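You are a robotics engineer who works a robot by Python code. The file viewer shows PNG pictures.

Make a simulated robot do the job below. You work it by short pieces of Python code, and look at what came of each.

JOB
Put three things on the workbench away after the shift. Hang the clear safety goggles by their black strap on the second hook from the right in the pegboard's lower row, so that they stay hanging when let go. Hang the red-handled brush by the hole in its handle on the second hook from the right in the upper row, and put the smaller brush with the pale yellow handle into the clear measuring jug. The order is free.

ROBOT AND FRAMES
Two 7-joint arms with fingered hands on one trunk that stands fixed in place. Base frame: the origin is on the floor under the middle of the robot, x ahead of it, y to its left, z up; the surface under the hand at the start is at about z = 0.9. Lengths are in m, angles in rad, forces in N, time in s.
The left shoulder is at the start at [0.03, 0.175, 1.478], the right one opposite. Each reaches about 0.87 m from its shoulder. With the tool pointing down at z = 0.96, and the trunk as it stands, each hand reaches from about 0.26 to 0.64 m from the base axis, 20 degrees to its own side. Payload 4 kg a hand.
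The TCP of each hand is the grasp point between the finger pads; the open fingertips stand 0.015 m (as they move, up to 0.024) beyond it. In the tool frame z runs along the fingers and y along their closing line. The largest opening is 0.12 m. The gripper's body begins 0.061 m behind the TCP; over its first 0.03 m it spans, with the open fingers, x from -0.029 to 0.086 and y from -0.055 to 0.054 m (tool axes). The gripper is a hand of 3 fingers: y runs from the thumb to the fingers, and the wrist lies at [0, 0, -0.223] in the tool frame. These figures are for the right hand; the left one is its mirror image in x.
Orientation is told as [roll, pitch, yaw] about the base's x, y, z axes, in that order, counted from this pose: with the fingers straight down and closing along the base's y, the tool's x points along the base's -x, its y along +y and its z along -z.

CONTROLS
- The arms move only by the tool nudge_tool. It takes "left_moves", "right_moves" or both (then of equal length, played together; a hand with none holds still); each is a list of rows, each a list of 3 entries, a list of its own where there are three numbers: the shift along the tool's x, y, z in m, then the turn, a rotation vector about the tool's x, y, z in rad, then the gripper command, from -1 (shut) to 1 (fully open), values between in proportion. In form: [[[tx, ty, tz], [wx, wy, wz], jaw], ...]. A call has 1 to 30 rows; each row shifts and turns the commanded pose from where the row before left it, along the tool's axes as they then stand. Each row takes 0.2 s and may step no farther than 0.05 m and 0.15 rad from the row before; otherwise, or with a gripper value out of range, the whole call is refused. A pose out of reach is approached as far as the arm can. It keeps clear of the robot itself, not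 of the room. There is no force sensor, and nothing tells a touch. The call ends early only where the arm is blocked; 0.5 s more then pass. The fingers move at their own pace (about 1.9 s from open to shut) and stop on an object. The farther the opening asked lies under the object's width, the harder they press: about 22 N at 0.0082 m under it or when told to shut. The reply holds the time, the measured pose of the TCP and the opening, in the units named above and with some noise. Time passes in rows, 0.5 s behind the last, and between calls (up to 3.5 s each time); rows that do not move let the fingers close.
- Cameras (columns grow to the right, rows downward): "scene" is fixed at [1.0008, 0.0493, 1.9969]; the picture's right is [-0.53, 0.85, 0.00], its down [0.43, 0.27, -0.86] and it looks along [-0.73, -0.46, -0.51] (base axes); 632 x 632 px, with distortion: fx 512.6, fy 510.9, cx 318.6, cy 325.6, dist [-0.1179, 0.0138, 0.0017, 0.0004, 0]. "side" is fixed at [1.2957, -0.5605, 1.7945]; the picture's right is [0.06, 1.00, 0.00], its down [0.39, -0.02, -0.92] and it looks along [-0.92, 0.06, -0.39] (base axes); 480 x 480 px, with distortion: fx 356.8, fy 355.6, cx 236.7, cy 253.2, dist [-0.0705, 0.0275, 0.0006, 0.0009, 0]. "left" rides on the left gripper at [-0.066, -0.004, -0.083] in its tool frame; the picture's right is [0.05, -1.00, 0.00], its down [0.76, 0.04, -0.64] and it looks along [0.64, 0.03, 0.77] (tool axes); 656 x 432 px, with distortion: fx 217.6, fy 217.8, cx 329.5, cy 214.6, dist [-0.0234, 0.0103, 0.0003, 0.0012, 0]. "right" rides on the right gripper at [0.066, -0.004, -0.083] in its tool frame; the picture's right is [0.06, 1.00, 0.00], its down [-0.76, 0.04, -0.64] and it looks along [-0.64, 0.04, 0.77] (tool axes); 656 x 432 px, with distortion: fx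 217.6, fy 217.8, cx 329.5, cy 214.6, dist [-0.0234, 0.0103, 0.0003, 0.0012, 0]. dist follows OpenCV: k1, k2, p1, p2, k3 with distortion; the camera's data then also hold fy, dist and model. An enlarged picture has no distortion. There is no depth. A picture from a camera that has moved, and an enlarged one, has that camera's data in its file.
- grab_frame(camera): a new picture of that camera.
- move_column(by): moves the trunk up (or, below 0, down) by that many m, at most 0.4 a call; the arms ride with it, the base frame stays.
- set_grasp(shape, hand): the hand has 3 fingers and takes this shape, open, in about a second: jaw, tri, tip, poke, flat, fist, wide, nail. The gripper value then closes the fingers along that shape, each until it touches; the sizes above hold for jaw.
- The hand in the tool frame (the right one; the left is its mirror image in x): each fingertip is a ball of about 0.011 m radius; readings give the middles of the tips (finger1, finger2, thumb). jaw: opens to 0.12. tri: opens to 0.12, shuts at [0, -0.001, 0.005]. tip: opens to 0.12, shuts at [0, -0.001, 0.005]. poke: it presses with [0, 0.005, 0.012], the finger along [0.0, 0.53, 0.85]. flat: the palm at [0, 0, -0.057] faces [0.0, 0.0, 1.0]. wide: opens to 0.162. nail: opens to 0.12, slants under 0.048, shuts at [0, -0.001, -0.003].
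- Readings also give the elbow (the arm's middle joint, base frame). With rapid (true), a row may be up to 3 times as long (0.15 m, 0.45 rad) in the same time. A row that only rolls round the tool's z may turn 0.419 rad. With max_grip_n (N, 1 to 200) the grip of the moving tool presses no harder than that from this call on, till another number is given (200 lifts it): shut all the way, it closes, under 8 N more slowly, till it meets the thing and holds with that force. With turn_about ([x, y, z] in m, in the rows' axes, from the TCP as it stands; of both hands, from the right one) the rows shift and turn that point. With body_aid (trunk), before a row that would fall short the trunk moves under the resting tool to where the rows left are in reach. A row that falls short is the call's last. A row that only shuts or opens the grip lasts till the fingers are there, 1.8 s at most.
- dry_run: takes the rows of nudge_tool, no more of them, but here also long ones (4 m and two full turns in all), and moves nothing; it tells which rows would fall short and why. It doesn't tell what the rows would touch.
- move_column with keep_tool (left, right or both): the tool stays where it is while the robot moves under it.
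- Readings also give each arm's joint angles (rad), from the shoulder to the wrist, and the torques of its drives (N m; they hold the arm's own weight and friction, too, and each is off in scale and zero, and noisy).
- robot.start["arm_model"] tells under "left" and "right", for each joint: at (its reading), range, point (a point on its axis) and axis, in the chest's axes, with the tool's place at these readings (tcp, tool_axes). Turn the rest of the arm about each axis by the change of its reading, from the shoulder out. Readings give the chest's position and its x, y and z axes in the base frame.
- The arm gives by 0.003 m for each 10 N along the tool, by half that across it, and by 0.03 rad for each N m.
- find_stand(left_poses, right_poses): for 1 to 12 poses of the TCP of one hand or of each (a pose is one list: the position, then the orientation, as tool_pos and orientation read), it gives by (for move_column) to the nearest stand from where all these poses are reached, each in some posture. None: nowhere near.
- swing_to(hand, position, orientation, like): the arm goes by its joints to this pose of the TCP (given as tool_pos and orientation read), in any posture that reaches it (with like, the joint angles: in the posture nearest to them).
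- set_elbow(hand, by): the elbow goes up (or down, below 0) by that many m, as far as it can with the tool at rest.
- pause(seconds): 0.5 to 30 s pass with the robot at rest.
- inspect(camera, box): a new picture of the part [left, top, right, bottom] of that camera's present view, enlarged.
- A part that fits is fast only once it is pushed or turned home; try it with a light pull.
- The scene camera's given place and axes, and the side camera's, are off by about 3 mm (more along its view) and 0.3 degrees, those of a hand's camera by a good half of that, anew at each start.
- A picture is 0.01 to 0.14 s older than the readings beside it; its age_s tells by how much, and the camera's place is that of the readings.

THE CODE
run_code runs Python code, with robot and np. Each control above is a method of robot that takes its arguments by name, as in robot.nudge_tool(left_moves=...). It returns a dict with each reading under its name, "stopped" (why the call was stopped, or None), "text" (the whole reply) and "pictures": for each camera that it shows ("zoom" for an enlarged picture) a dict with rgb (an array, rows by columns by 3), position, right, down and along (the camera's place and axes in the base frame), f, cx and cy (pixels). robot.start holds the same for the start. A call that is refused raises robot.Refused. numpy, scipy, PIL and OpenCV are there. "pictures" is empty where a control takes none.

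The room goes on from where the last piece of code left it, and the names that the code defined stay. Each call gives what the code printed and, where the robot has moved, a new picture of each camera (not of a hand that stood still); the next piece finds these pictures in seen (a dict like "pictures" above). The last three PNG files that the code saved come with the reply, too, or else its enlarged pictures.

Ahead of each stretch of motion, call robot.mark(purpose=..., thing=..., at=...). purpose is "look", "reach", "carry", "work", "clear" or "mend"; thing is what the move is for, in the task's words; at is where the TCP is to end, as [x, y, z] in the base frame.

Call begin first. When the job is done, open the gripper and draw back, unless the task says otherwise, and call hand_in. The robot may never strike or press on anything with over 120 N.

Request:
begin()

```text
The code runs in /workdir/runs/start0.
time_s: 0.0
left_tool_pos: [0.3092, -0.025, 1.7325]
left_orientation: [0.0, 0.001, 0.0]
left_grip_width: 0.1197
left_shape: jaw
left_fingertips: [[-0.0151, 0.0709, 0.0045], [0.0148, 0.0707, 0.0051], [0.0007, -0.0724, 0.0028]]
left_joint angles: [-1.154, 0.374, -0.4, 1.072, -0.117, 1.965, 2.3]
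left_joint torques: [-2.26, -8.73, 0.54, -5.96, 0.06, 0.14, 0.0]
left_elbow: [0.1016, 0.1529, 1.8022]
right_tool_pos: [0.2416, -0.2913, 1.7319]
right_orientation: [0.003, 0.0, 0.002]
right_grip_width: 0.1202
right_shape: jaw
right_fingertips: [[0.0152, 0.0696, 0.0053], [-0.0148, 0.0701, 0.0049], [0.0004, -0.0721, 0.0039]]
right_joint angles: [1.054, -0.436, 0.686, 1.41, -0.052, 1.939, -1.991]
right_joint torques: [-1.13, -4.13, 0.32, -4.7, 0.02, 0.04, -0.03]
right_elbow: [-0.0081, -0.1787, 1.8104]
trunk travel left (down, up): [-0.54, 0.0]
chest position: [-0.0003, 0.0002, 1.4792]
chest axes: [[1.0, 0.0003, -0.0002], [-0.0003, 1.0, 0.0], [0.0002, 0.0, 1.0]]
at 0 s; pictures: scene, right, left, side
```

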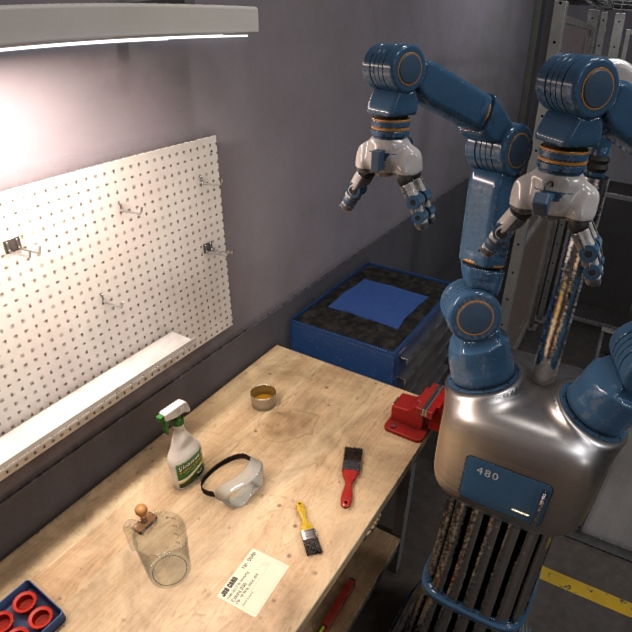

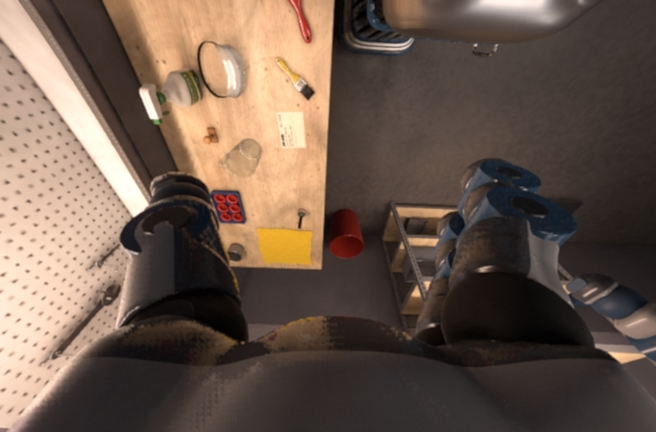

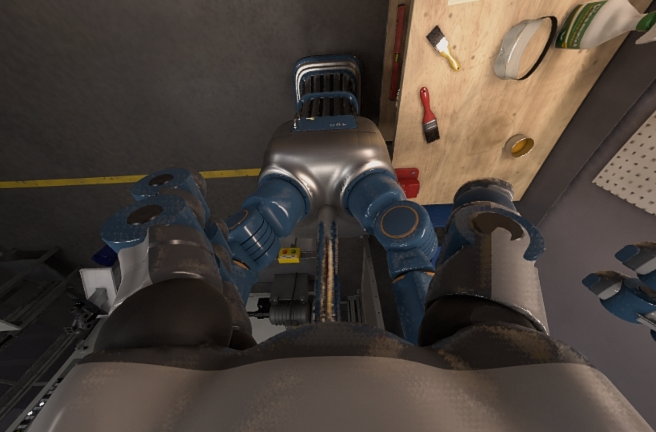

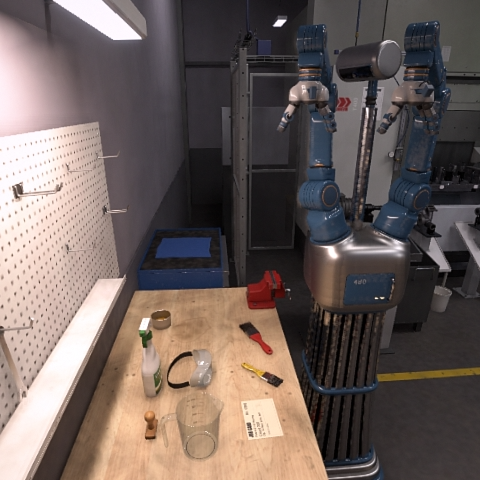

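```python
import numpy as np, cv2, json
from PIL import Image
print(robot.start.keys())
for k,v in robot.start['pictures'].items():
    print(k,{kk:(vv if kk!='rgb' else vv.shape) for kk,vv in v.items()})
print(robot.start['arm_model'])
r=robot.inspect(camera='scene',box=[0,100,300,400]); Z1=r['pictures']['zoom']
print({kk:(vv if kk!='rgb' else vv.shape) for kk,vv in Z1.items()})
r=robot.inspect(camera='side',box=[0,100,240,380]); Z2=r['pictures']['zoom']
r=robot.inspect(camera='scene',box=[110,370,380,630]); Z3=r['pictures']['zoom']
```

```text
dict_keys(['stopped', 'text', 'time_s', 'left_tool_pos', 'left_orientation', 'left_grip_width', 'left_shape', 'left_fingertips', 'left_joint angles', 'left_joint torques', 'left_elbow', 'right_tool_pos', 'right_orientation', 'right_grip_width', 'right_shape', 'right_fingertips', 'right_joint angles', 'right_joint torques', 'right_elbow', 'trunk travel left (down, up)', 'chest position', 'chest axes', 'pictures', 'arm_model'])
scene {'position': array([1.0008, 0.0493, 1.9969]), 'right': array([-0.5319,  0.8468,  0.    ]), 'down': array([ 0.4348,  0.2731, -0.8581]), 'along': array([-0.7267, -0.4564, -0.5135]), 'f': 512.6, 'cx': 318.6, 'cy': 325.6, 'fy': 510.9, 'dist': array([-0.1179,  0.0138,  0.0017,  0.0004,  0.    ]), 'model': 'radial', 'age_s': 0.09, 'rgb': (632, 632, 3)}
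right {'position': array([ 0.1774, -0.2948,  1.8149]), 'right': array([-0.0542,  0.9985,  0.0025]), 'down': array([0.7647, 0.0399, 0.6432]), 'along': array([ 0.6422,  0.0368, -0.7657]), 'f': 217.6, 'cx': 329.5, 'cy': 214.6, 'fy': 217.8, 'dist': array([-0.0234,  0.0103,  0.0003,  0.0012,  0.    ]), 'model': 'radial', 'age_s': 0.119, 'rgb': (432, 656, 3)}
left {'position': array([ 0.3768, -0.0286,  1.8147]), 'right': array([-5.240e-02, -9.986e-01,  7.000e-04]), 'down': array([-0.764 ,  0.0406,  0.6439]), 'along': array([-0.643 ,  0.0333, -0.7651]), 'f': 217.6, 'cx': 329.5, 'cy': 214.6, 'fy': 217.8, 'dist': array([-0.0234,  0.0103,  0.0003,  0.0012,  0.    ]), 'model': 'radial', 'age_s': 0.109, 'rgb': (432, 656, 3)}
side {'position': array([ 1.2957, -0.5605,  1.7945]), 'right': array([0.0633, 0.998 , 0.    ]), 'down': array([ 0.3901, -0.0247, -0.9205]), 'along': array([-0.9186,  0.0583, -0.3909]), 'f': 356.8, 'cx': 236.7, 'cy': 253.2, 'fy': 355.6, 'dist': array([-0.0705,  0.0275,  0.0006,  0.0009,  0.    ]), 'model': 'radial', 'age_s': 0.095, 'rgb': (480, 480, 3)}
{'left': {'at': [-1.15401, 0.37333, -0.4002, 1.07216, -0.11746, 1.96507, 2.30052], 'range': [[-2.25147, 2.25147], [-1.46608, 2.05949], [-2.56563, 2.56563], [0.03491, 2.56563], [-2.86234, 2.86234], [-2.00713, 2.00713], [-3.00197, 3.00197]], 'point': [[0.0297, 0.1202, -0.1501], [0.0297, 0.175, 0.0002], [0.0444, 0.1756, 0.0989], [0.1041, 0.1517, 0.3257], [0.1643, 0.1035, 0.3965], [0.3081, -0.025, 0.4769], [0.3082, -0.025, 0.4069]], 'axis': [[-0.0002, 0.3429, 0.9394], [0.9144, 0.3803, -0.1387], [-0.1475, -0.006, -0.9891], [0.6953, 0.7106, -0.108], [-0.6883, 0.6151, -0.3846], [0.6663, 0.7457, 0.0002], [-0.0004, 0.0001, 1.0]], 'slides': [False, False, False, False, False, False, False], 'tcp': [0.3082, -0.025, 0.2543],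 'tool_axes': [[-1.0, -0.0005, -0.0004], [-0.0005, 1.0, -0.0001], [0.0004, -0.0001, -1.0]]}, 'right': {'at': [1.05488, -0.43703, 0.68539, 1.4104, -0.05236, 1.93906, -1.99194], 'range': [[-2.25147, 2.25147], [-1.46608, 2.05949], [-2.56563, 2.56563], [0.03491, 2.56563], [-2.86234, 2.86234], [-2.00713, 2.00713], [-3.00197, 3.00197]], 'point': [[0.0297, -0.1201, -0.1501], [0.0297, -0.175, 0.0002], [0.0089, -0.1715, 0.0978], [-0.0076, -0.1774, 0.3329], [0.0636, -0.2114, 0.4017], [0.2415, -0.2911, 0.4768], [0.2415, -0.291, 0.4068]], 'axis': [[0.0002, 0.3429, -0.9394], [0.8698, 0.4634, 0.1693], [-0.209, 0.0352, 0.9773], [0.3905, 0.9192, 0.0504], [0.8517, -0.3815, 0.3593], [0.4083, 0.9128, 0.0015], [0.0, 0.0017, -1.0]], 'slides': [False, False, False, False, False, False, False], 'tcp': [0.2415, -0.2907, 0.2542], 'tool_axes': [[-1.0, -0.0005, 0.0], [-0.0005, 1.0, 0.0017], [0.0, 0.0017, -1.0]]}}
{'position': array([1.0008, 0.0493, 1.9969]), 'right': array([-0.5319,  0.8468,  0.    ]), 'down': array([ 0.4348,  0.2731, -0.8581]), 'along': array([-0.7267, -0.4564, -0.5135]), 'f': 992.4, 'cx': 668.0, 'cy': 478.0, 'age_s': 0.09, 'rgb': (632, 632, 3)}
at 0 s; pictures: 002_zoom.png, 003_zoom.png, 004_zoom.png
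```

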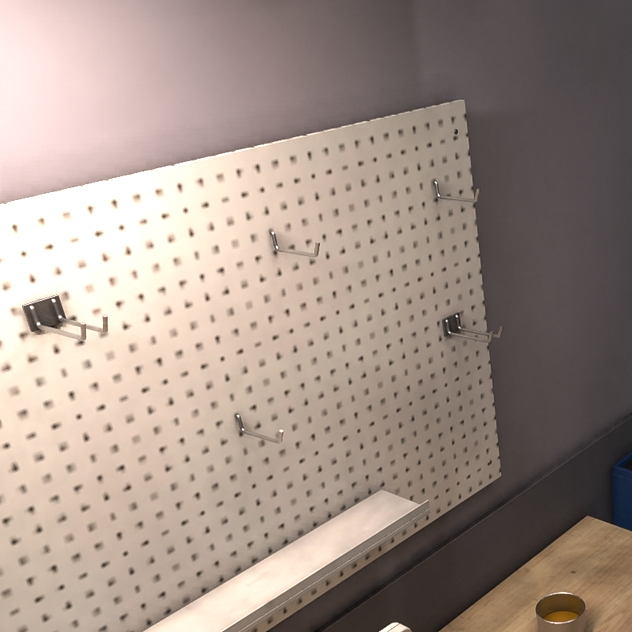

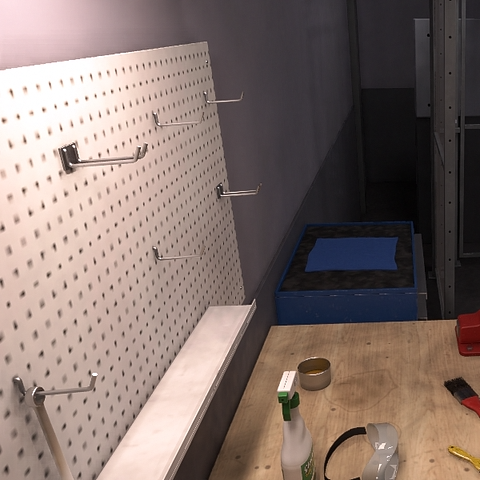

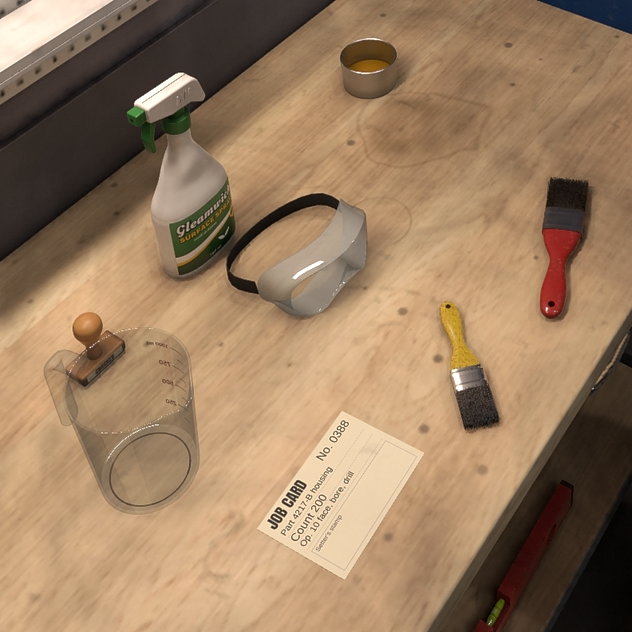

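```python
from scipy.spatial.transform import Rotation as Rot
def ray(P,u,v):
    f=P['f']; fy=P.get('fy',f)
    if 'dist' in P and P['dist'] is not None:
        K=np.array([[f,0,P['cx']],[0,fy,P['cy']],[0,0,1]])
        x,y=cv2.undistortPointsIter(np.array([[[u,v]]],float),K,np.array(P['dist'],float),None,None,(3,50,1e-9))[0,0]
    else:
        x=(u-P['cx'])/f; y=(v-P['cy'])/fy
    d=np.array(P['right'])*x+np.array(P['down'])*y+np.array(P['along'])
    return np.array(P['position'],float), d/np.linalg.norm(d)
def proj(P,X):
    X=np.atleast_2d(np.array(X,float))-P['position']
    c=np.stack([X@P['right'],X@P['down'],X@P['along']],1)
    f=P['f']; fy=P.get('fy',f)
    K=np.array([[f,0,P['cx']],[0,fy,P['cy']],[0,0,1]])
    d=np.array(P['dist'],float) if 'dist' in P else np.zeros(5)
    return cv2.projectPoints(c,np.zeros(3),np.zeros(3),K,d)[0][:,0]
def tri(*obs):
    A=np.zeros((3,3));b=np.zeros(3);rs=[]
    for P,u,v in obs:
        o,d=ray(P,u,v);M=np.eye(3)-np.outer(d,d);A+=M;b+=M@o;rs.append((o,M))
    X=np.linalg.solve(A,b)
    return X.round(4),[round(float(np.linalg.norm(M@(X-o))),4) for o,M in rs]
def onz(P,u,v,z):
    o,d=ray(P,u,v); return (o+d*(z-o[2])/d[2]).round(4)
def zoom(cam,box):
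    return robot.inspect(camera=cam,box=box)['pictures']['zoom']
def save(name,*Ps,scale=1,grid=0):
    ims=[]
    for P in Ps:
        im=np.ascontiguousarray(P['rgb'] if isinstance(P,dict) else P).copy()
        if scale!=1: im=cv2.resize(im,None,fx=scale,fy=scale,interpolation=cv2.INTER_CUBIC)
        ims.append(im)
    H=max(i.shape[0] for i in ims)
    ims=[np.pad(i,((0,H-i.shape[0]),(0,0),(0,0))) for i in ims]
    Image.fromarray(np.hstack(ims)).save(name)
S0=robot.start['pictures']
HUs=zoom('scene',[100,180,160,240]); HUd=zoom('side',[50,140,110,200])
HLs=zoom('scene',[82,272,142,332]); HLd=zoom('side',[52,220,112,280])
save('a.png',HUs,HUd); save('b.png',HLs,HLd)
```

```text
at 0 s; pictures: a.png, b.png
```

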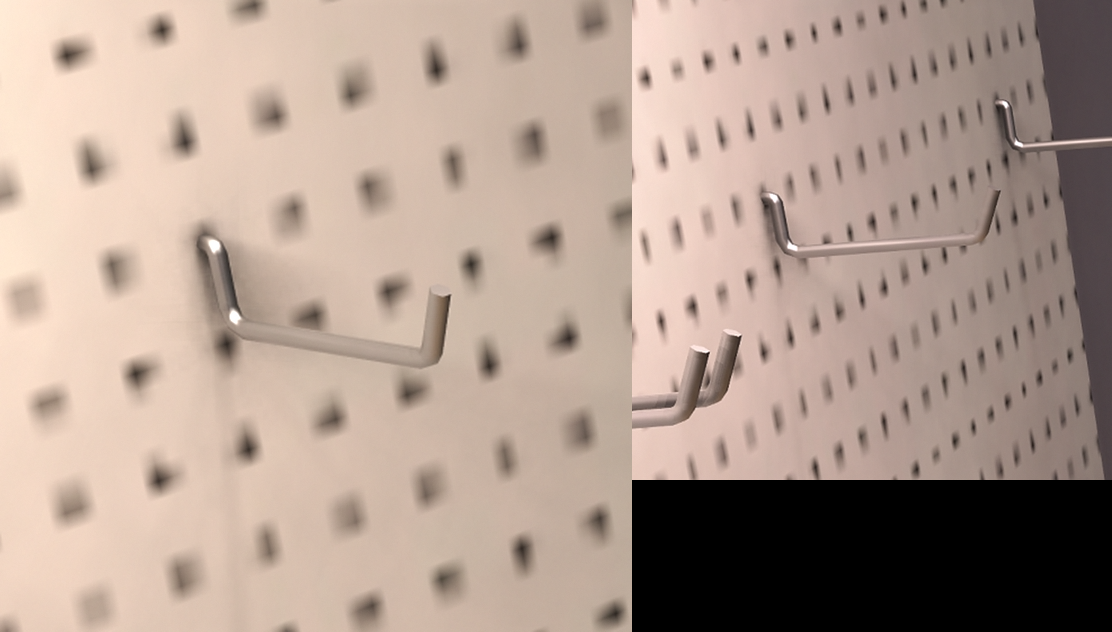

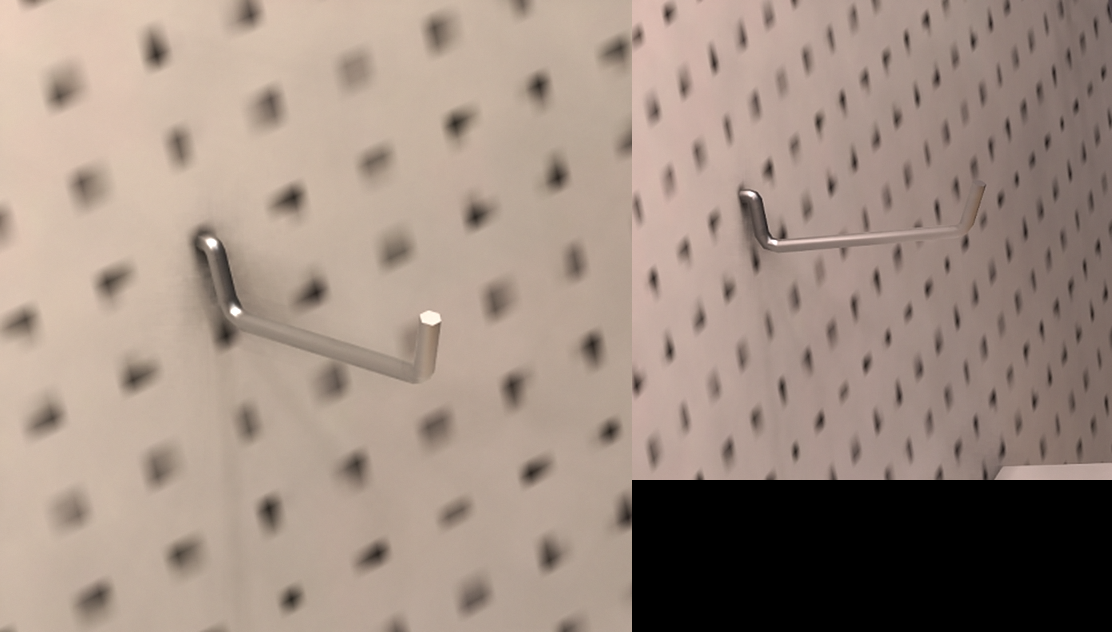

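```python
print('upper')
for n,a,b in [('top',(208,243),(771-632,198)),('root',(236,324),(792-632,251)),('bend',(428,358),(981-632,238)),('tip',(440,291),(997-632,191))]:
    print(n,tri((HUs,*a),(HUd,*b)))
print('lower')
for n,a,b in [('top',(207,242),(750-632,195)),('root',(236,317),(772-632,246)),('bend',(421,374),(965-632,231)),('tip',(430,318),(981-632,184))]:
    print(n,tri((HLs,*a),(HLd,*b)))
RBs=zoom('scene',[315,440,387,512]); RBd=zoom('side',[228,310,284,366])
YBs=zoom('scene',[274,494,342,562]); YBd=zoom('side',[235,347,291,403])
Gs=zoom('scene',[192,440,272,520]); Gd=zoom('side',[160,338,222,400])
save('a.png',RBs,RBd); save('b.png',YBs,YBd); save('c.png',Gs,Gd)
```

```text
upper
top (array([ 0.2629, -0.974 ,  1.64  ]), [0.0003, 0.0003])
root (array([ 0.2627, -0.9701,  1.6208]), [0.0003, 0.0003])
bend (array([ 0.2632, -0.9012,  1.6248]), [0.0004, 0.0004])
tip (array([ 0.2628, -0.8931,  1.6418]), [0.0002, 0.0002])
lower
top (array([ 0.365 , -0.9728,  1.4382]), [0.0001, 0.0001])
root (array([ 0.3648, -0.9689,  1.4186]), [0.0, 0.0])
bend (array([ 0.3645, -0.9009,  1.4225]), [0.0001, 0.0001])
tip (array([ 0.3646, -0.8924,  1.4402]), [0.0001, 0.0001])
at 0 s; pictures: a.png, b.png, c.png
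```

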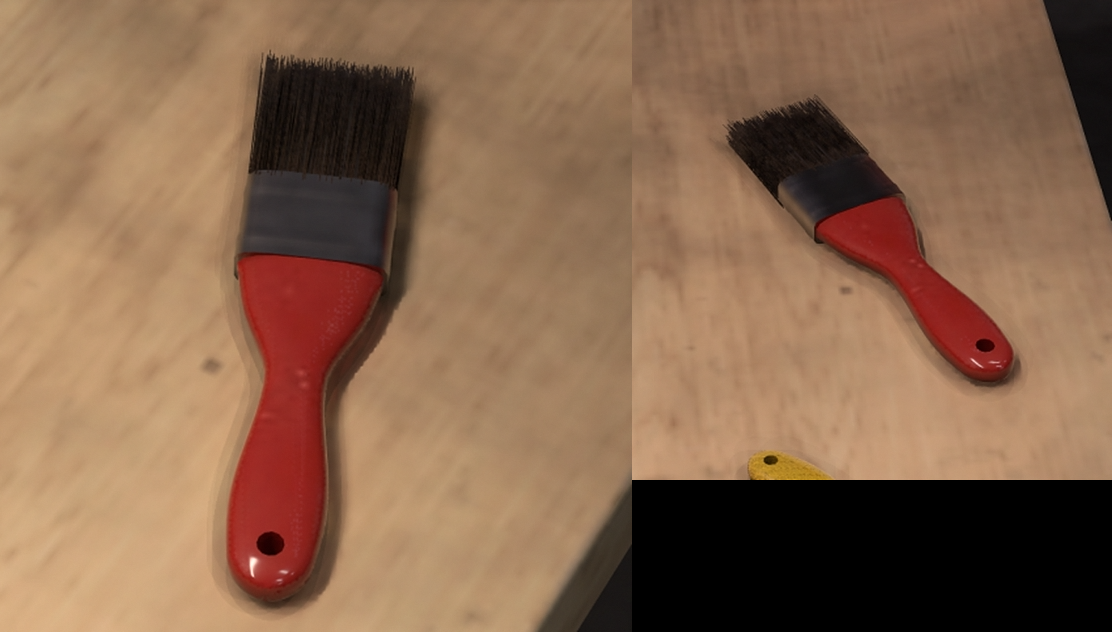

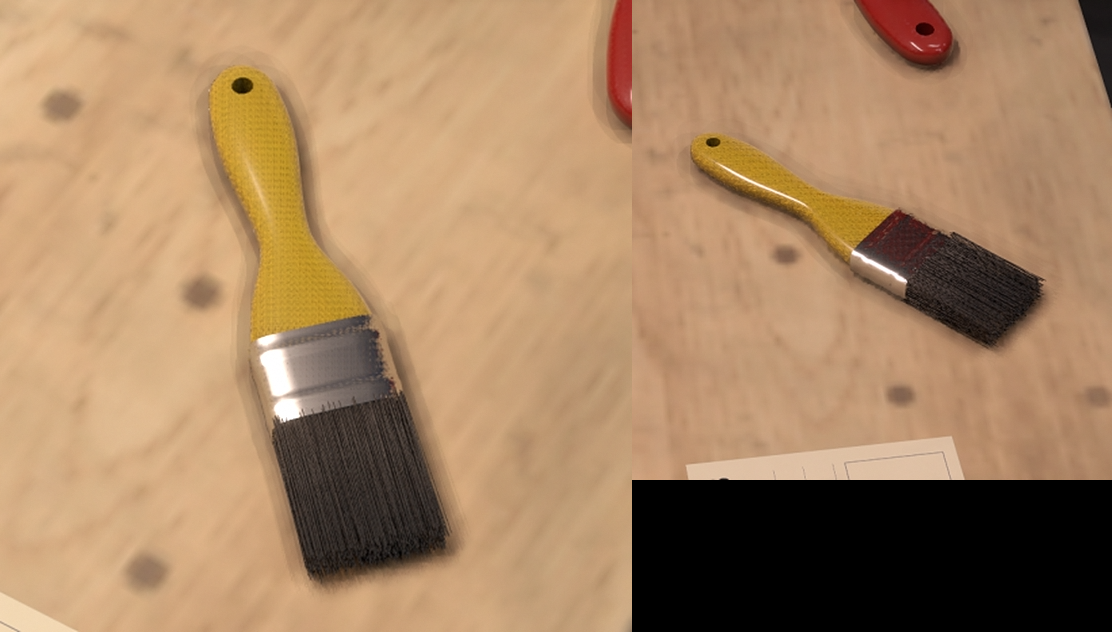

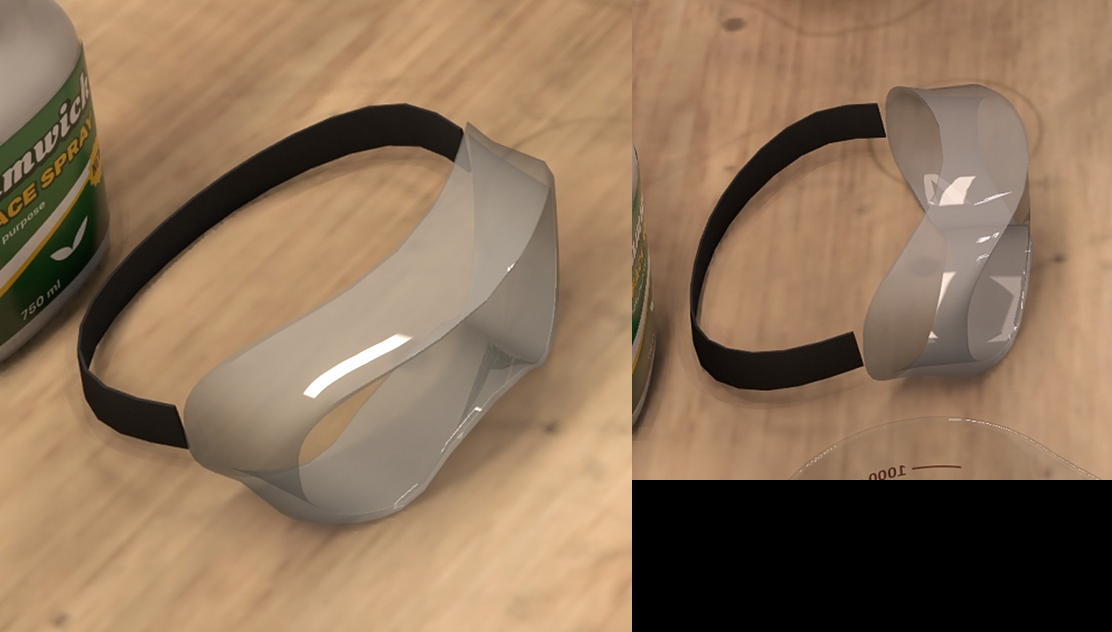

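```python
def T(n,A,a,B,b): 
    r=tri((A,*a),(B,b[0]-632,b[1])); print(n,r); return r[0]
print('red')
T('hole',RBs,(270,544),RBd,(985,345))
T('fer L-hand',RBs,(240,256),RBd,(817,226))
T('fer R-hand',RBs,(383,272),RBd,(901,194))
T('fer L-br',RBs,(250,173),RBd,(779,184))
T('fer R-br',RBs,(395,187),RBd,(865,153))
T('br L',RBs,(266,55),RBd,(727,125))
T('br R',RBs,(414,69),RBd,(817,97))
T('knot',RBs,(212,365),RBd,(846,290))
T('end',RBs,(264,598),RBd,(1001,377))
print('yellow')
T('hole',YBs,(242,85),YBd,(713,142))
T('knot',YBs,(201,292),YBd,(786,255))
T('knot',YBs,(146,570),YBd,(901,395))
T('fer L',YBs,(254,340),YBd,(853,251))
T('fer R',YBs,(370,316),YBd,(897,209))
T('ferb L',YBs,(277,420),YBd,(907,281))
T('ferb R',YBs,(398,393),YBd,(948,236))
T('br L',YBs,(308,570),YBd,(996,338))
T('br R',YBs,(447,535),YBd,(1043,282))
print('goggles')
T('strap near top',Gs,(176,405),Gd,(853,332))
T('strap near bot',Gs,(188,449),Gd,(863,365))
T('strap far top',Gs,(464,131),Gd,(877,103))
T('knot',Gs,(548,428),Gd,(1059,259))
Js=zoom('scene',[110,495,210,595]); Jd=zoom('side',[140,380,230,470])
save('a.png',Js,Jd)
Bs=zoom('scene',[140,390,240,490]); Bd=zoom('side',[110,310,200,400])
save('b.png',Bs,Bd)
R1=zoom('right',[130,0,330,190]); L1=zoom('left',[400,0,656,180])
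save('c.png',R1,L1)
```

```text
red
hole (array([ 0.206 , -0.3665,  0.9237]), [0.0002, 0.0002])
fer L-hand (array([ 0.1082, -0.4329,  0.9202]), [0.0003, 0.0003])
fer R-hand (array([ 0.0902, -0.3898,  0.9226]), [0.0008, 0.0008])
fer L-br (array([ 0.075 , -0.4482,  0.9211]), [0.0, 0.0])
fer R-br (array([ 0.056 , -0.4036,  0.9233]), [0.0006, 0.0006])
br L (array([ 0.0254, -0.4702,  0.9224]), [0.0001, 0.0001])
br R (array([ 0.0057, -0.423 ,  0.9239]), [0.0002, 0.0002])
knot (array([ 0.144 , -0.4225,  0.9095]), [0.0, 0.0])
end (array([ 0.219 , -0.361 ,  0.9162]), [0.0001, 0.0001])
yellow
hole (array([ 0.2701, -0.4685,  0.9193]), [0.0002, 0.0002])
knot (array([ 0.3293, -0.4429,  0.9092]), [0.0004, 0.0004])
knot (array([ 0.409 , -0.4059,  0.9095]), [0.0007, 0.0007])
fer L (array([ 0.3413, -0.4165,  0.9206]), [0.0004, 0.0004])
fer R (array([ 0.3162, -0.3944,  0.9187]), [0.0, 0.0])
ferb L (array([ 0.3593, -0.3968,  0.9206]), [0.0007, 0.0007])
ferb R (array([ 0.332 , -0.3752,  0.9174]), [0.0, 0.0])
br L (array([ 0.3915, -0.3656,  0.9193]), [0.0006, 0.0006])
br R (array([ 0.362 , -0.3408,  0.9184]), [0.0001, 0.0001])
goggles
strap near top (array([ 0.3822, -0.6622,  0.9516]), [0.0006, 0.0006])
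strap near bot (array([ 0.3831, -0.6586,  0.9333]), [0.0002, 0.0002])
strap far top (array([ 0.2296, -0.6596,  0.9516]), [0.0002, 0.0002])
knot (array([ 0.2951, -0.5732,  0.9094]), [0.0004, 0.0004])
at 0 s; pictures: a.png, b.png, c.png
```

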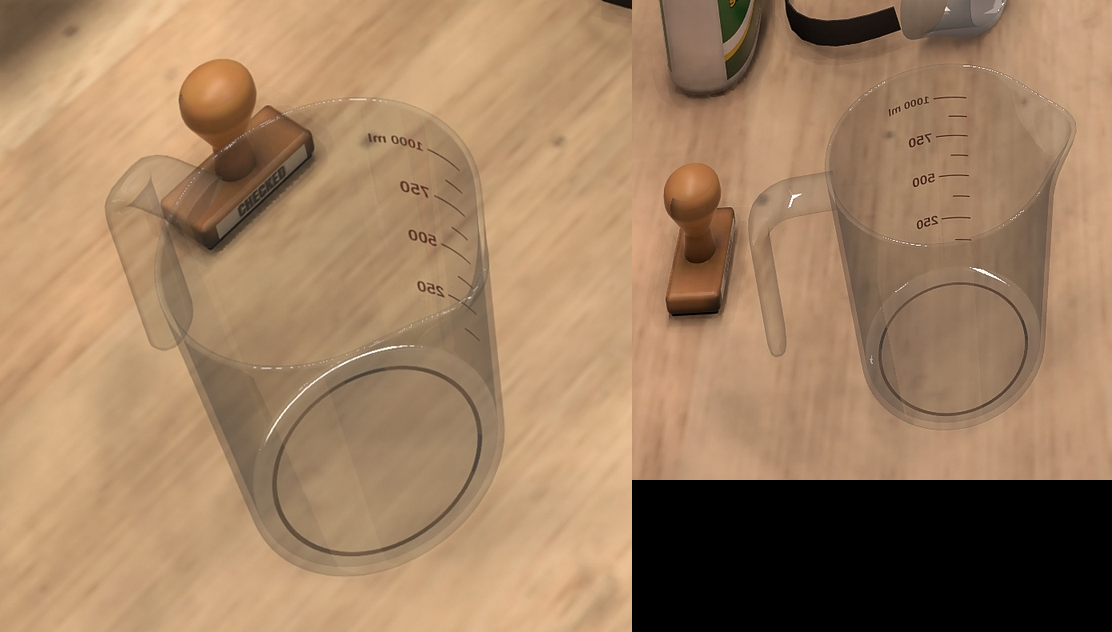

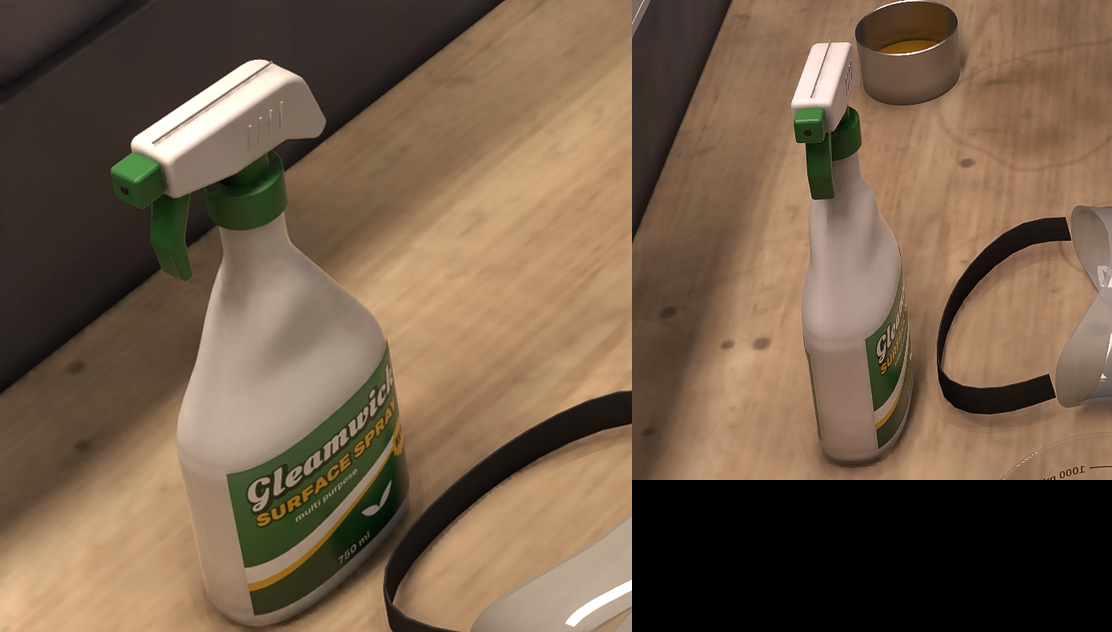

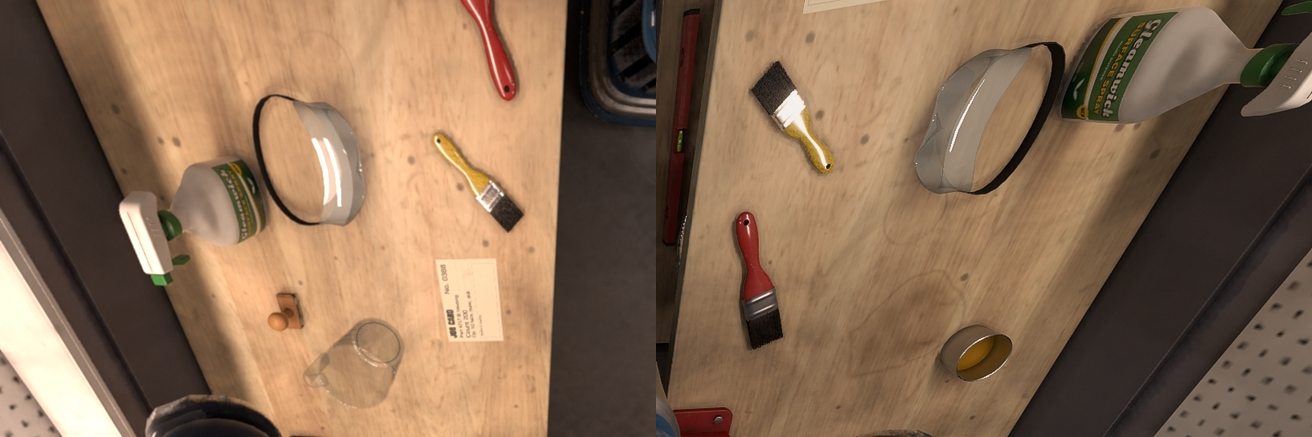

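```python
from scipy.optimize import least_squares
def fitcircle(obs,x0):
    def res(p):
        out=[]
        for P,u,v in obs:
            o,d=ray(P,u,v); X=o+d*(p[2]-o[2])/d[2]; out.append(np.hypot(*(X[:2]-p[:2]))-p[3])
        return out
    s=least_squares(res,x0); return s.x.round(4),np.round(s.fun,4)
rim=[(Js,*p) for p in [(355,98),(420,112),(465,152),(280,368),(220,358),(175,325),(156,275),(300,104),(350,358)]]+[(Jd,u-632,v) for u,v in [(826,165),(850,217),(930,246),(990,235),(950,64),(890,79),(845,115)]]
print('rim',fitcircle(rim,[0.53,-0.59,1.05,0.055]))
ring=[(Js,*p) for p in [(400,367),(480,440),(355,554),(274,482),(320,393),(440,521)]]+[(Jd,u-632,v) for u,v in [(958,283),(1027,342),(948,414),(880,355)]]
print('ring',fitcircle(ring,[0.53,-0.59,0.91,0.04]))
T('spout',Js,(478,296),Jd,(1075,122))
T('handle end',Js,(165,345),Jd,(778,352))
T('stamp',Js,(217,96),Jd,(692,190))
T('nozzle',Bs,(125,190),Bd,(808,132))
T('bottle top back',Bs,(270,63),Bd,(831,43))
T('bottle top front',Bs,(155,144),Bd,(810,97))
T('shelf corner',Z1,(429,502),Z2,(632+255,299))
T('shelf corner back',Z1,(383,490),Z2,(632+210,306))
# rectified top views
def rect(P,z,x0=-0.25,x1=0.7,y0=-1.0,y1=-0.2,res=0.001):
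    xs=np.arange(x0,x1,res); ys=np.arange(y1,y0,-res)
    X,Y=np.meshgrid(xs,ys); pts=np.stack([X.ravel(),Y.ravel(),np.full(X.size,z)],1)
    uv=proj(P,pts).astype(np.float32).reshape(*X.shape,2)
    return cv2.remap(np.ascontiguousarray(P['rgb']),uv[...,0],uv[...,1],cv2.INTER_CUBIC)
save('a.png',rect(S0['scene'],0.9094))
H1=zoom('scene',[330,110,450,240]); H2=zoom('side',[265,70,345,150])
save('b.png',H1,H2)
H3=zoom('scene',[470,150,620,300]); H4=zoom('side',[370,70,450,150])
save('c.png',H3,H4)
```

```text
rim (array([ 0.5936, -0.6194,  1.05  ,  0.0586]), array([ 0.0005, -0.0005, -0.0007, -0.001 , -0.001 , -0.0007, -0.    ,
        0.0023,  0.0009, -0.0001, -0.0002,  0.0003,  0.0017,  0.0001,
       -0.0008, -0.0009]))
ring (array([ 0.5946, -0.6189,  0.9079,  0.0403]), array([ 0.0002,  0.0001, -0.0008, -0.0006,  0.0018,  0.0006, -0.0013,
        0.0005,  0.0004, -0.0009]))
spout (array([ 0.5818, -0.5487,  1.0507]), [0.0011, 0.0011])
handle end (array([ 0.6175, -0.7088,  0.9393]), [0.0004, 0.0004])
stamp (array([ 0.5365, -0.7638,  0.9688]), [0.0001, 0.0001])
nozzle (array([ 0.4117, -0.7848,  1.1623]), [0.0001, 0.0001])
bottle top back (array([ 0.3301, -0.7854,  1.1692]), [0.0009, 0.0009])
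bottle top front (array([ 0.3928, -0.7858,  1.1725]), [0.0005, 0.0005])
shelf corner (array([ 0.1679, -0.8767,  1.242 ]), [0.0015, 0.0015])
shelf corner back (array([ 0.1667, -0.9719,  1.2291]), [0.0005, 0.0005])
at 0 s; pictures: a.png, b.png, c.png
```

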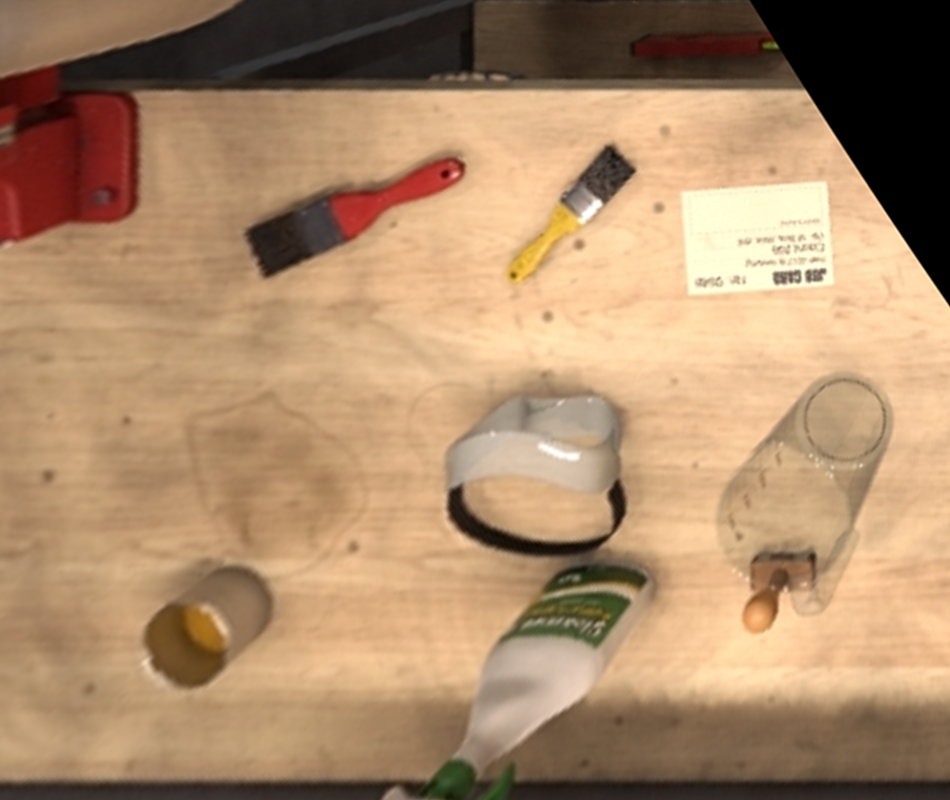

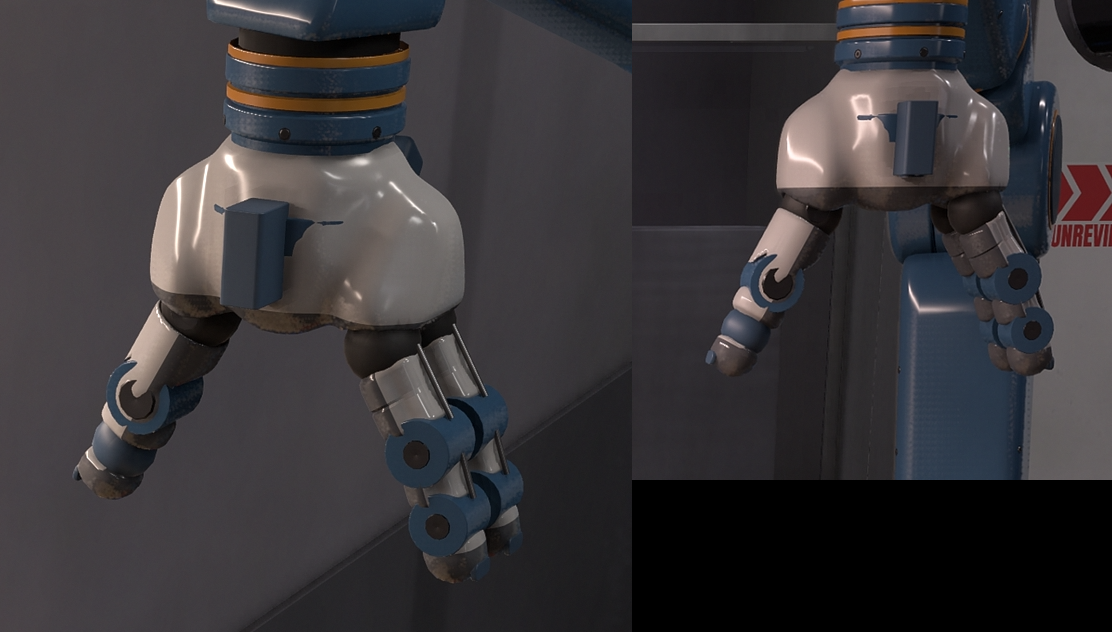

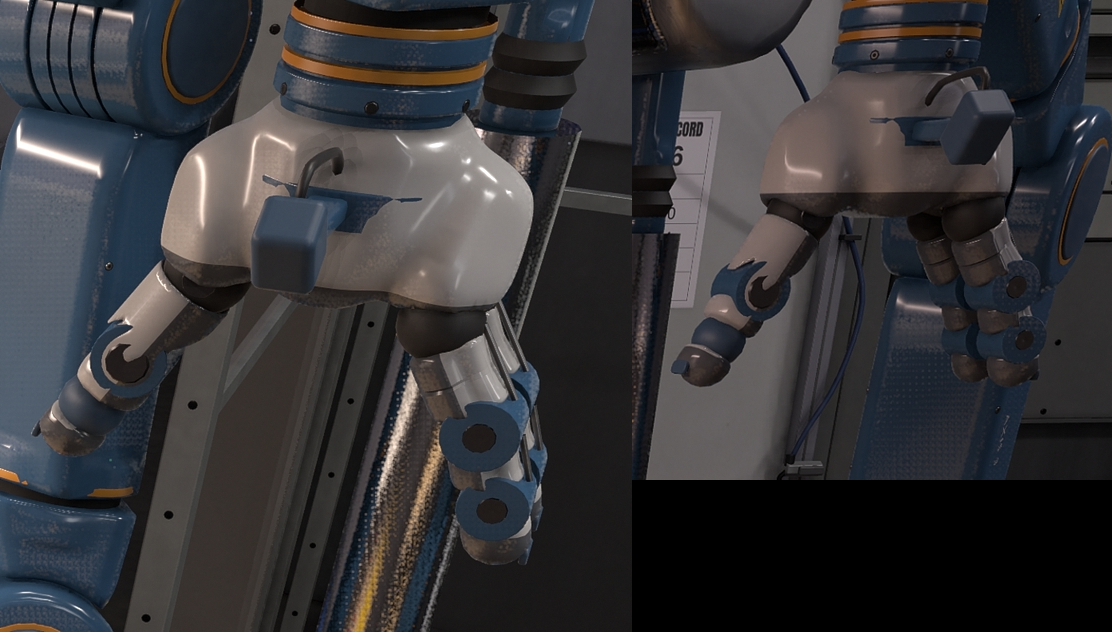

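```python
AM=robot.start['arm_model']['right']
Q0=np.array(AM['at']); LIM=np.array(AM['range']); PT=np.array(AM['point']); AX=np.array(AM['axis']); AX/=np.linalg.norm(AX,axis=1)[:,None]
CH=np.array(robot.start['chest position'])
R0=np.diag([-1.,1,-1])
def rv(v): return Rot.from_rotvec(v).as_matrix()
def Rx(d): return rv([np.radians(d),0,0])
def Ry(d): return rv([0,np.radians(d),0])
def Rz(d): return rv([0,0,np.radians(d)])
def o2R(o): return Rot.from_euler('xyz',o).as_matrix()@R0
def R2o(R): return Rot.from_matrix(R@R0.T).as_euler('xyz')
def fk(q,ch=None,allp=False):
    ch=CH if ch is None else ch
    R=np.eye(3);t=np.zeros(3);pts=[]
    for i in range(7):
        pts.append(R@PT[i]+t+ch)
        Ri=rv(AX[i]*(q[i]-Q0[i])); t=t+R@(PT[i]-Ri@PT[i]); R=R@Ri
    p=R@np.array(AM['tcp'])+t+ch; Rt=R@np.array(AM['tool_axes']).T
    return (p,Rt,np.array(pts)) if allp else (p,Rt)
def ik(p,R,q0,ch=None,w=0.002):
    def res(q):
        pp,RR=fk(q,ch)
        return np.r_[pp-p,0.2*Rot.from_matrix(RR@R.T).as_rotvec(),w*(q-q0)]
    s=least_squares(res,np.clip(q0,LIM[:,0]+0.06,LIM[:,1]-0.06),bounds=(LIM[:,0]+0.05,LIM[:,1]-0.05))
    return s.x,np.linalg.norm(s.fun[:6])
def allik(p,R,n=25,ch=None,seed=0):
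    rng=np.random.default_rng(seed);out=[]
    for i in range(n):
        q,e=ik(p,R,rng.uniform(LIM[:,0],LIM[:,1])*0.8,ch,w=0.0003)
        if e<0.001: out.append(q)
    return out
def show(name,p,R,n=20):
    print(name,np.round(p,3),np.round(R2o(R),3))
    s=allik(np.array(p),R,n)
    for q in sorted(s,key=lambda q:q[4]): print('   ',q.round(2),'elbow',fk(q,allp=True)[2][3].round(2))
Ry_g=Rz(47.2)@R0
show('yellow',[0.285,-0.452,0.925],Ry_g,12)
Rj=Rz(-45+180)@Ry(65)@R0
print(Rj.round(2))
show('jug',[0.6,-0.63,1.07],Rj,12)
show('goggles',[0.305,-0.62,0.96],R0,12)
show('goggles hang',[0.365,-0.90,1.32],Rx(-90)@R0,12)
show('red',[0.082,-0.419,0.925],Rz(22.8)@R0,12)
show('red thread',[0.263,-0.78,1.58],Rx(-28)@Rz(-90)@R0,12)
show('red hang',[0.263,-0.92,1.49],Rx(-85)@Rz(-90)@R0,12)
```

```text
yellow [ 0.285 -0.452  0.925] [0.    0.    0.824]
    [ 0.78  1.29 -0.25  1.58 -2.81 -0.03 -0.4 ] elbow [ 0.26 -0.42  1.45]
    [ 1.6   1.57  0.88  1.58 -2.01  0.92 -2.14] elbow [ 0.05 -0.48  1.35]
    [ 1.12  1.28  0.2   1.58 -1.66  0.35 -1.88] elbow [ 0.18 -0.47  1.44]
    [ 1.12  1.28  0.2   1.58 -1.66  0.35 -1.88] elbow [ 0.18 -0.47  1.44]
    [ 0.62  1.35 -0.48  1.58 -1.61 -0.19 -1.44] elbow [ 0.29 -0.38  1.45]
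    [ 0.85  1.27 -0.17  1.58 -1.24  0.07 -2.04] elbow [ 0.24 -0.43  1.45]
    [ 0.24  1.72 -1.07  1.58 -1.23 -0.76 -1.26] elbow [ 0.34 -0.25  1.38]
    [ 1.27  1.32  0.4   1.58  1.38 -0.51  1.21] elbow [ 0.14 -0.48  1.42]
    [ 1.1   1.27  0.17  1.58  1.49 -0.33  1.27] elbow [ 0.18 -0.47  1.44]
    [ 0.4   1.5  -0.79  1.58  1.74  0.47  1.76] elbow [ 0.33 -0.32  1.42]
    [ 0.79  1.28 -0.23  1.58  2.81 -0.03  0.24] elbow [ 0.25 -0.42  1.45]
[[ 0.3  -0.71  0.64]
 [-0.3  -0.71 -0.64]
 [ 0.91  0.   -0.42]]
jug [ 0.6  -0.63  1.07] [0.    1.134 2.356]
    [ 0.56  1.54 -0.49  0.81 -2.81  0.51 -1.57] elbow [ 0.3  -0.35  1.39]
    [ 0.57  1.54 -0.49  0.81 -2.81  0.51 -1.57] elbow [ 0.3  -0.35  1.39]
    [ 0.57  1.54 -0.49  0.81 -2.81  0.51 -1.57] elbow [ 0.3  -0.35  1.39]
    [ 0.57  1.54 -0.49  0.81 -2.81  0.51 -1.57] elbow [ 0.3  -0.35  1.39]
    [ 0.49  1.59 -0.72  0.81 -2.77  0.47 -1.37] elbow [ 0.31 -0.33  1.39]
    [ 1.11  1.7   1.05  0.81 -0.13 -0.58  0.34] elbow [ 0.2  -0.42  1.33]
    [ 0.78  1.49  0.07  0.81  0.18 -0.57  1.11] elbow [ 0.27 -0.39  1.39]
    [ 0.77  1.49  0.05  0.81  0.18 -0.57  1.13] elbow [ 0.27 -0.39  1.39]
    [ 0.54  1.56 -0.57  0.81  0.35 -0.5   1.64] elbow [ 0.31 -0.34  1.39]
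    [ 0.49  1.59 -0.71  0.81  0.37 -0.47  1.76] elbow [ 0.31 -0.33  1.39]
goggles [ 0.305 -0.62   0.96 ] [0. 0. 0.]
    [ 0.81  1.42 -0.64  0.95 -2.42 -0.64  0.19] elbow [ 0.24 -0.42  1.41]
    [ 0.69  1.54 -1.01  0.95 -1.96 -0.79  0.02] elbow [ 0.27 -0.39  1.39]
    [ 1.54  1.73  1.41  0.95 -1.92  1.17 -2.05] elbow [ 0.07 -0.46  1.31]
    [ 0.63  1.69 -1.34  0.95 -1.59 -0.96 -0.02] elbow [ 0.28 -0.37  1.36]
    [ 0.62  1.78 -1.51  0.95 -1.43 -1.05 -0.02] elbow [ 0.27 -0.35  1.34]
    [ 1.42  1.47  0.82  0.95 -1.35  0.86 -2.02] elbow [ 0.11 -0.48  1.38]
    [ 1.17  1.33  0.18  0.95 -0.58  0.61 -2.28] elbow [ 0.17 -0.47  1.42]
    [ 1.09  1.33  0.02  0.95  2.81 -0.58  0.73] elbow [ 0.18 -0.47  1.42]
goggles hang [ 0.365 -0.9    1.32 ] [-1.571  0.     0.   ]
    [ 1.19  1.24  0.58  0.71 -2.81  0.98 -0.93] elbow [ 0.17 -0.48  1.45]
    [ 1.12  1.21  0.37  0.71 -2.67  0.95 -0.85] elbow [ 0.18 -0.47  1.46]
    [ 0.98  1.19 -0.08  0.71 -2.38  0.86 -0.69] elbow [ 0.21 -0.46  1.47]
    [ 0.81  1.25 -0.62  0.71 -2.    0.71 -0.54] elbow [ 0.24 -0.44  1.47]
    [ 0.75  1.3  -0.86  0.71 -1.82  0.63 -0.5 ] elbow [ 0.25 -0.42  1.46]
    [ 0.66  1.52 -1.53  0.71 -1.13  0.39 -0.54] elbow [ 0.27 -0.4   1.42]
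    [ 1.19  1.25  0.59  0.71  0.32 -0.98  2.21] elbow [ 0.17 -0.48  1.45]
    [ 1.17  1.23  0.52  0.71  0.37 -0.97  2.24] elbow [ 0.17 -0.48  1.45]
    [ 0.67  1.58 -1.71  0.71  2.3  -0.33  2.49] elbow [ 0.27 -0.39  1.4 ]
red [ 0.082 -0.419  0.925] [0.    0.    0.398]
    [ 1.93  1.36  0.54  1.97 -2.42  0.65 -1.41] elbow [-0.07 -0.49  1.41]
    [ 2.11  1.49  0.73  1.97 -2.37  0.81 -1.67] elbow [-0.12 -0.46  1.38]
    [ 0.57  1.66 -0.9   1.97 -0.78 -0.88 -1.75] elbow [ 0.29 -0.35  1.36]
    [ 0.7   1.51 -0.76  1.97 -0.76 -0.74 -1.95] elbow [ 0.27 -0.39  1.39]
    [ 0.72  1.49 -0.73  1.97 -0.75 -0.72 -1.99] elbow [ 0.26 -0.4   1.4 ]
    [ 0.39  1.93 -1.1   1.97 -0.73 -1.12 -1.45] elbow [ 0.3  -0.27  1.31]
    [ 0.38  1.95 -1.11  1.97 -0.73 -1.13 -1.43] elbow [ 0.3  -0.26  1.3 ]
    [ 0.91  1.36 -0.53  1.97 -0.64 -0.56 -2.31] elbow [ 0.22 -0.45  1.42]
    [ 1.65  1.25  0.24  1.97  0.49 -0.47  2.22] elbow [ 0.01 -0.51  1.44]
    [ 1.73  1.27  0.32  1.97  0.57 -0.51  2.07] elbow [-0.01 -0.5   1.43]
    [-1.12 -1.42 -2.51  1.97  0.75 -0.73  1.6 ] elbow [-0.1  -0.47  1.39]
red thread [ 0.263 -0.78   1.58 ] [-0.    -0.489 -1.571]
    [ 0.53  0.77 -1.75  0.68 -2.13 -1.42  1.65] elbow [ 0.21 -0.4   1.66]
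    [ 1.44  0.87  2.02  0.68 -2.09  1.8  -0.88] elbow [ 0.09 -0.48  1.61]
    [-1.66 -0.76 -1.44  0.68 -1.74  1.68 -0.84] elbow [ 0.08 -0.47  1.63]
    [ 1.4   0.54  0.99  0.68 -1.09  1.45 -0.87] elbow [ 0.09 -0.44  1.68]
    [ 1.09  0.44  0.18  0.68 -0.54  1.31 -1.01] elbow [ 0.12 -0.42  1.7 ]
    [ 0.89  0.45 -0.26  0.68 -0.26  1.27 -1.1 ] elbow [ 0.13 -0.41  1.7 ]
    [ 0.86  0.45 -0.32  0.68 -0.22  1.27 -1.11] elbow [ 0.14 -0.4   1.7 ]
    [ 0.53  0.72 -1.6   0.68  0.86  1.38 -1.45] elbow [ 0.2  -0.39  1.67]
red hang [ 0.263 -0.92   1.49 ] [-0.    -1.484 -1.571]
    [ 1.71  0.99  1.33  1.17 -2.81  0.99  0.13] elbow [ 0.03 -0.5   1.55]
    [-1.49 -0.87 -2.05  1.17 -2.7   0.93  0.29] elbow [ 0.04 -0.49  1.58]
    [ 1.35  0.67  0.42  1.17 -2.49  0.77  0.64] elbow [ 0.09 -0.47  1.63]
    [ 0.88  0.67 -0.43  1.17 -2.33  0.56  1.02] elbow [ 0.17 -0.43  1.64]
    [ 0.52  1.23 -1.72  1.17 -0.26 -0.17  0.04] elbow [ 0.28 -0.39  1.53]
    [ 0.52  1.17 -1.63  1.17  0.   -0.17 -0.31] elbow [ 0.28 -0.39  1.54]
    [ 0.51  1.13 -1.58  1.17  0.17 -0.17 -0.54] elbow [ 0.27 -0.39  1.55]
    [ 1.55  0.77  0.83  1.17  0.54 -0.87 -2.7 ] elbow [ 0.06 -0.48  1.6 ]
    [ 0.57  0.89 -1.15  1.17  0.79 -0.31 -1.57] elbow [ 0.24 -0.41  1.61]
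    [ 0.8   0.7  -0.58  1.17  0.83 -0.51 -2.04] elbow [ 0.18 -0.43  1.64]
at 0 s; pictures: none, as the robot has not moved
```

```python
def rectl(P,org,ax,ay,w,h,res=0.00025,tick=0.01):
    xs=np.arange(w[0],w[1],res); ys=np.arange(h[1],h[0],-res)
    X,Y=np.meshgrid(xs,ys); pts=np.array(org)+X.reshape(-1,1)*np.array(ax)+Y.reshape(-1,1)*np.array(ay)
    uv=proj(P,pts).astype(np.float32).reshape(*X.shape,2)
    im=cv2.remap(np.ascontiguousarray(P['rgb']),uv[...,0],uv[...,1],cv2.INTER_CUBIC)
    ov=im.copy()
    for t in np.arange(np.ceil(w[0]/tick)*tick,w[1],tick):
        c=int(round((t-w[0])/res)); cv2.line(ov,(c,0),(c,im.shape[0]),(0,255,255) if abs(t)<1e-6 else (0,120,255),1)
    for t in np.arange(np.ceil(h[0]/tick)*tick,h[1],tick):
        c=int(round((h[1]-t)/res)); cv2.line(ov,(0,c),(im.shape[1],c),(0,255,255) if abs(t)<1e-6 else (0,120,255),1)
    return cv2.addWeighted(im,0.65,ov,0.35,0)
def uv2(d): a=np.radians(d); return np.array([np.cos(a),np.sin(a),0]),np.array([-np.sin(a),np.cos(a),0])
a,b=uv2(47.2)
Image.fromarray(np.vstack([rectl(P,[0.2701,-0.4685,0.9193],a,b,(-0.02,0.18),(-0.03,0.03),res=0.0002) for P in (YBs,YBd)])).save('a.png')
a,b=uv2(22.8)
Image.fromarray(np.vstack([rectl(P,[0.206,-0.3665,0.9235],a,b,(-0.22,0.03),(-0.04,0.04),res=0.0002) for P in (RBs,RBd)])).save('b.png')
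R2=zoom('right',[190,30,260,110]); L2=zoom('left',[485,5,570,90])
save('c.png',R2,L2); print(R2['rgb'].shape,L2['rgb'].shape)
```

```text
(437, 656, 3) (437, 656, 3)
at 0 s; pictures: a.png, b.png, c.png
```

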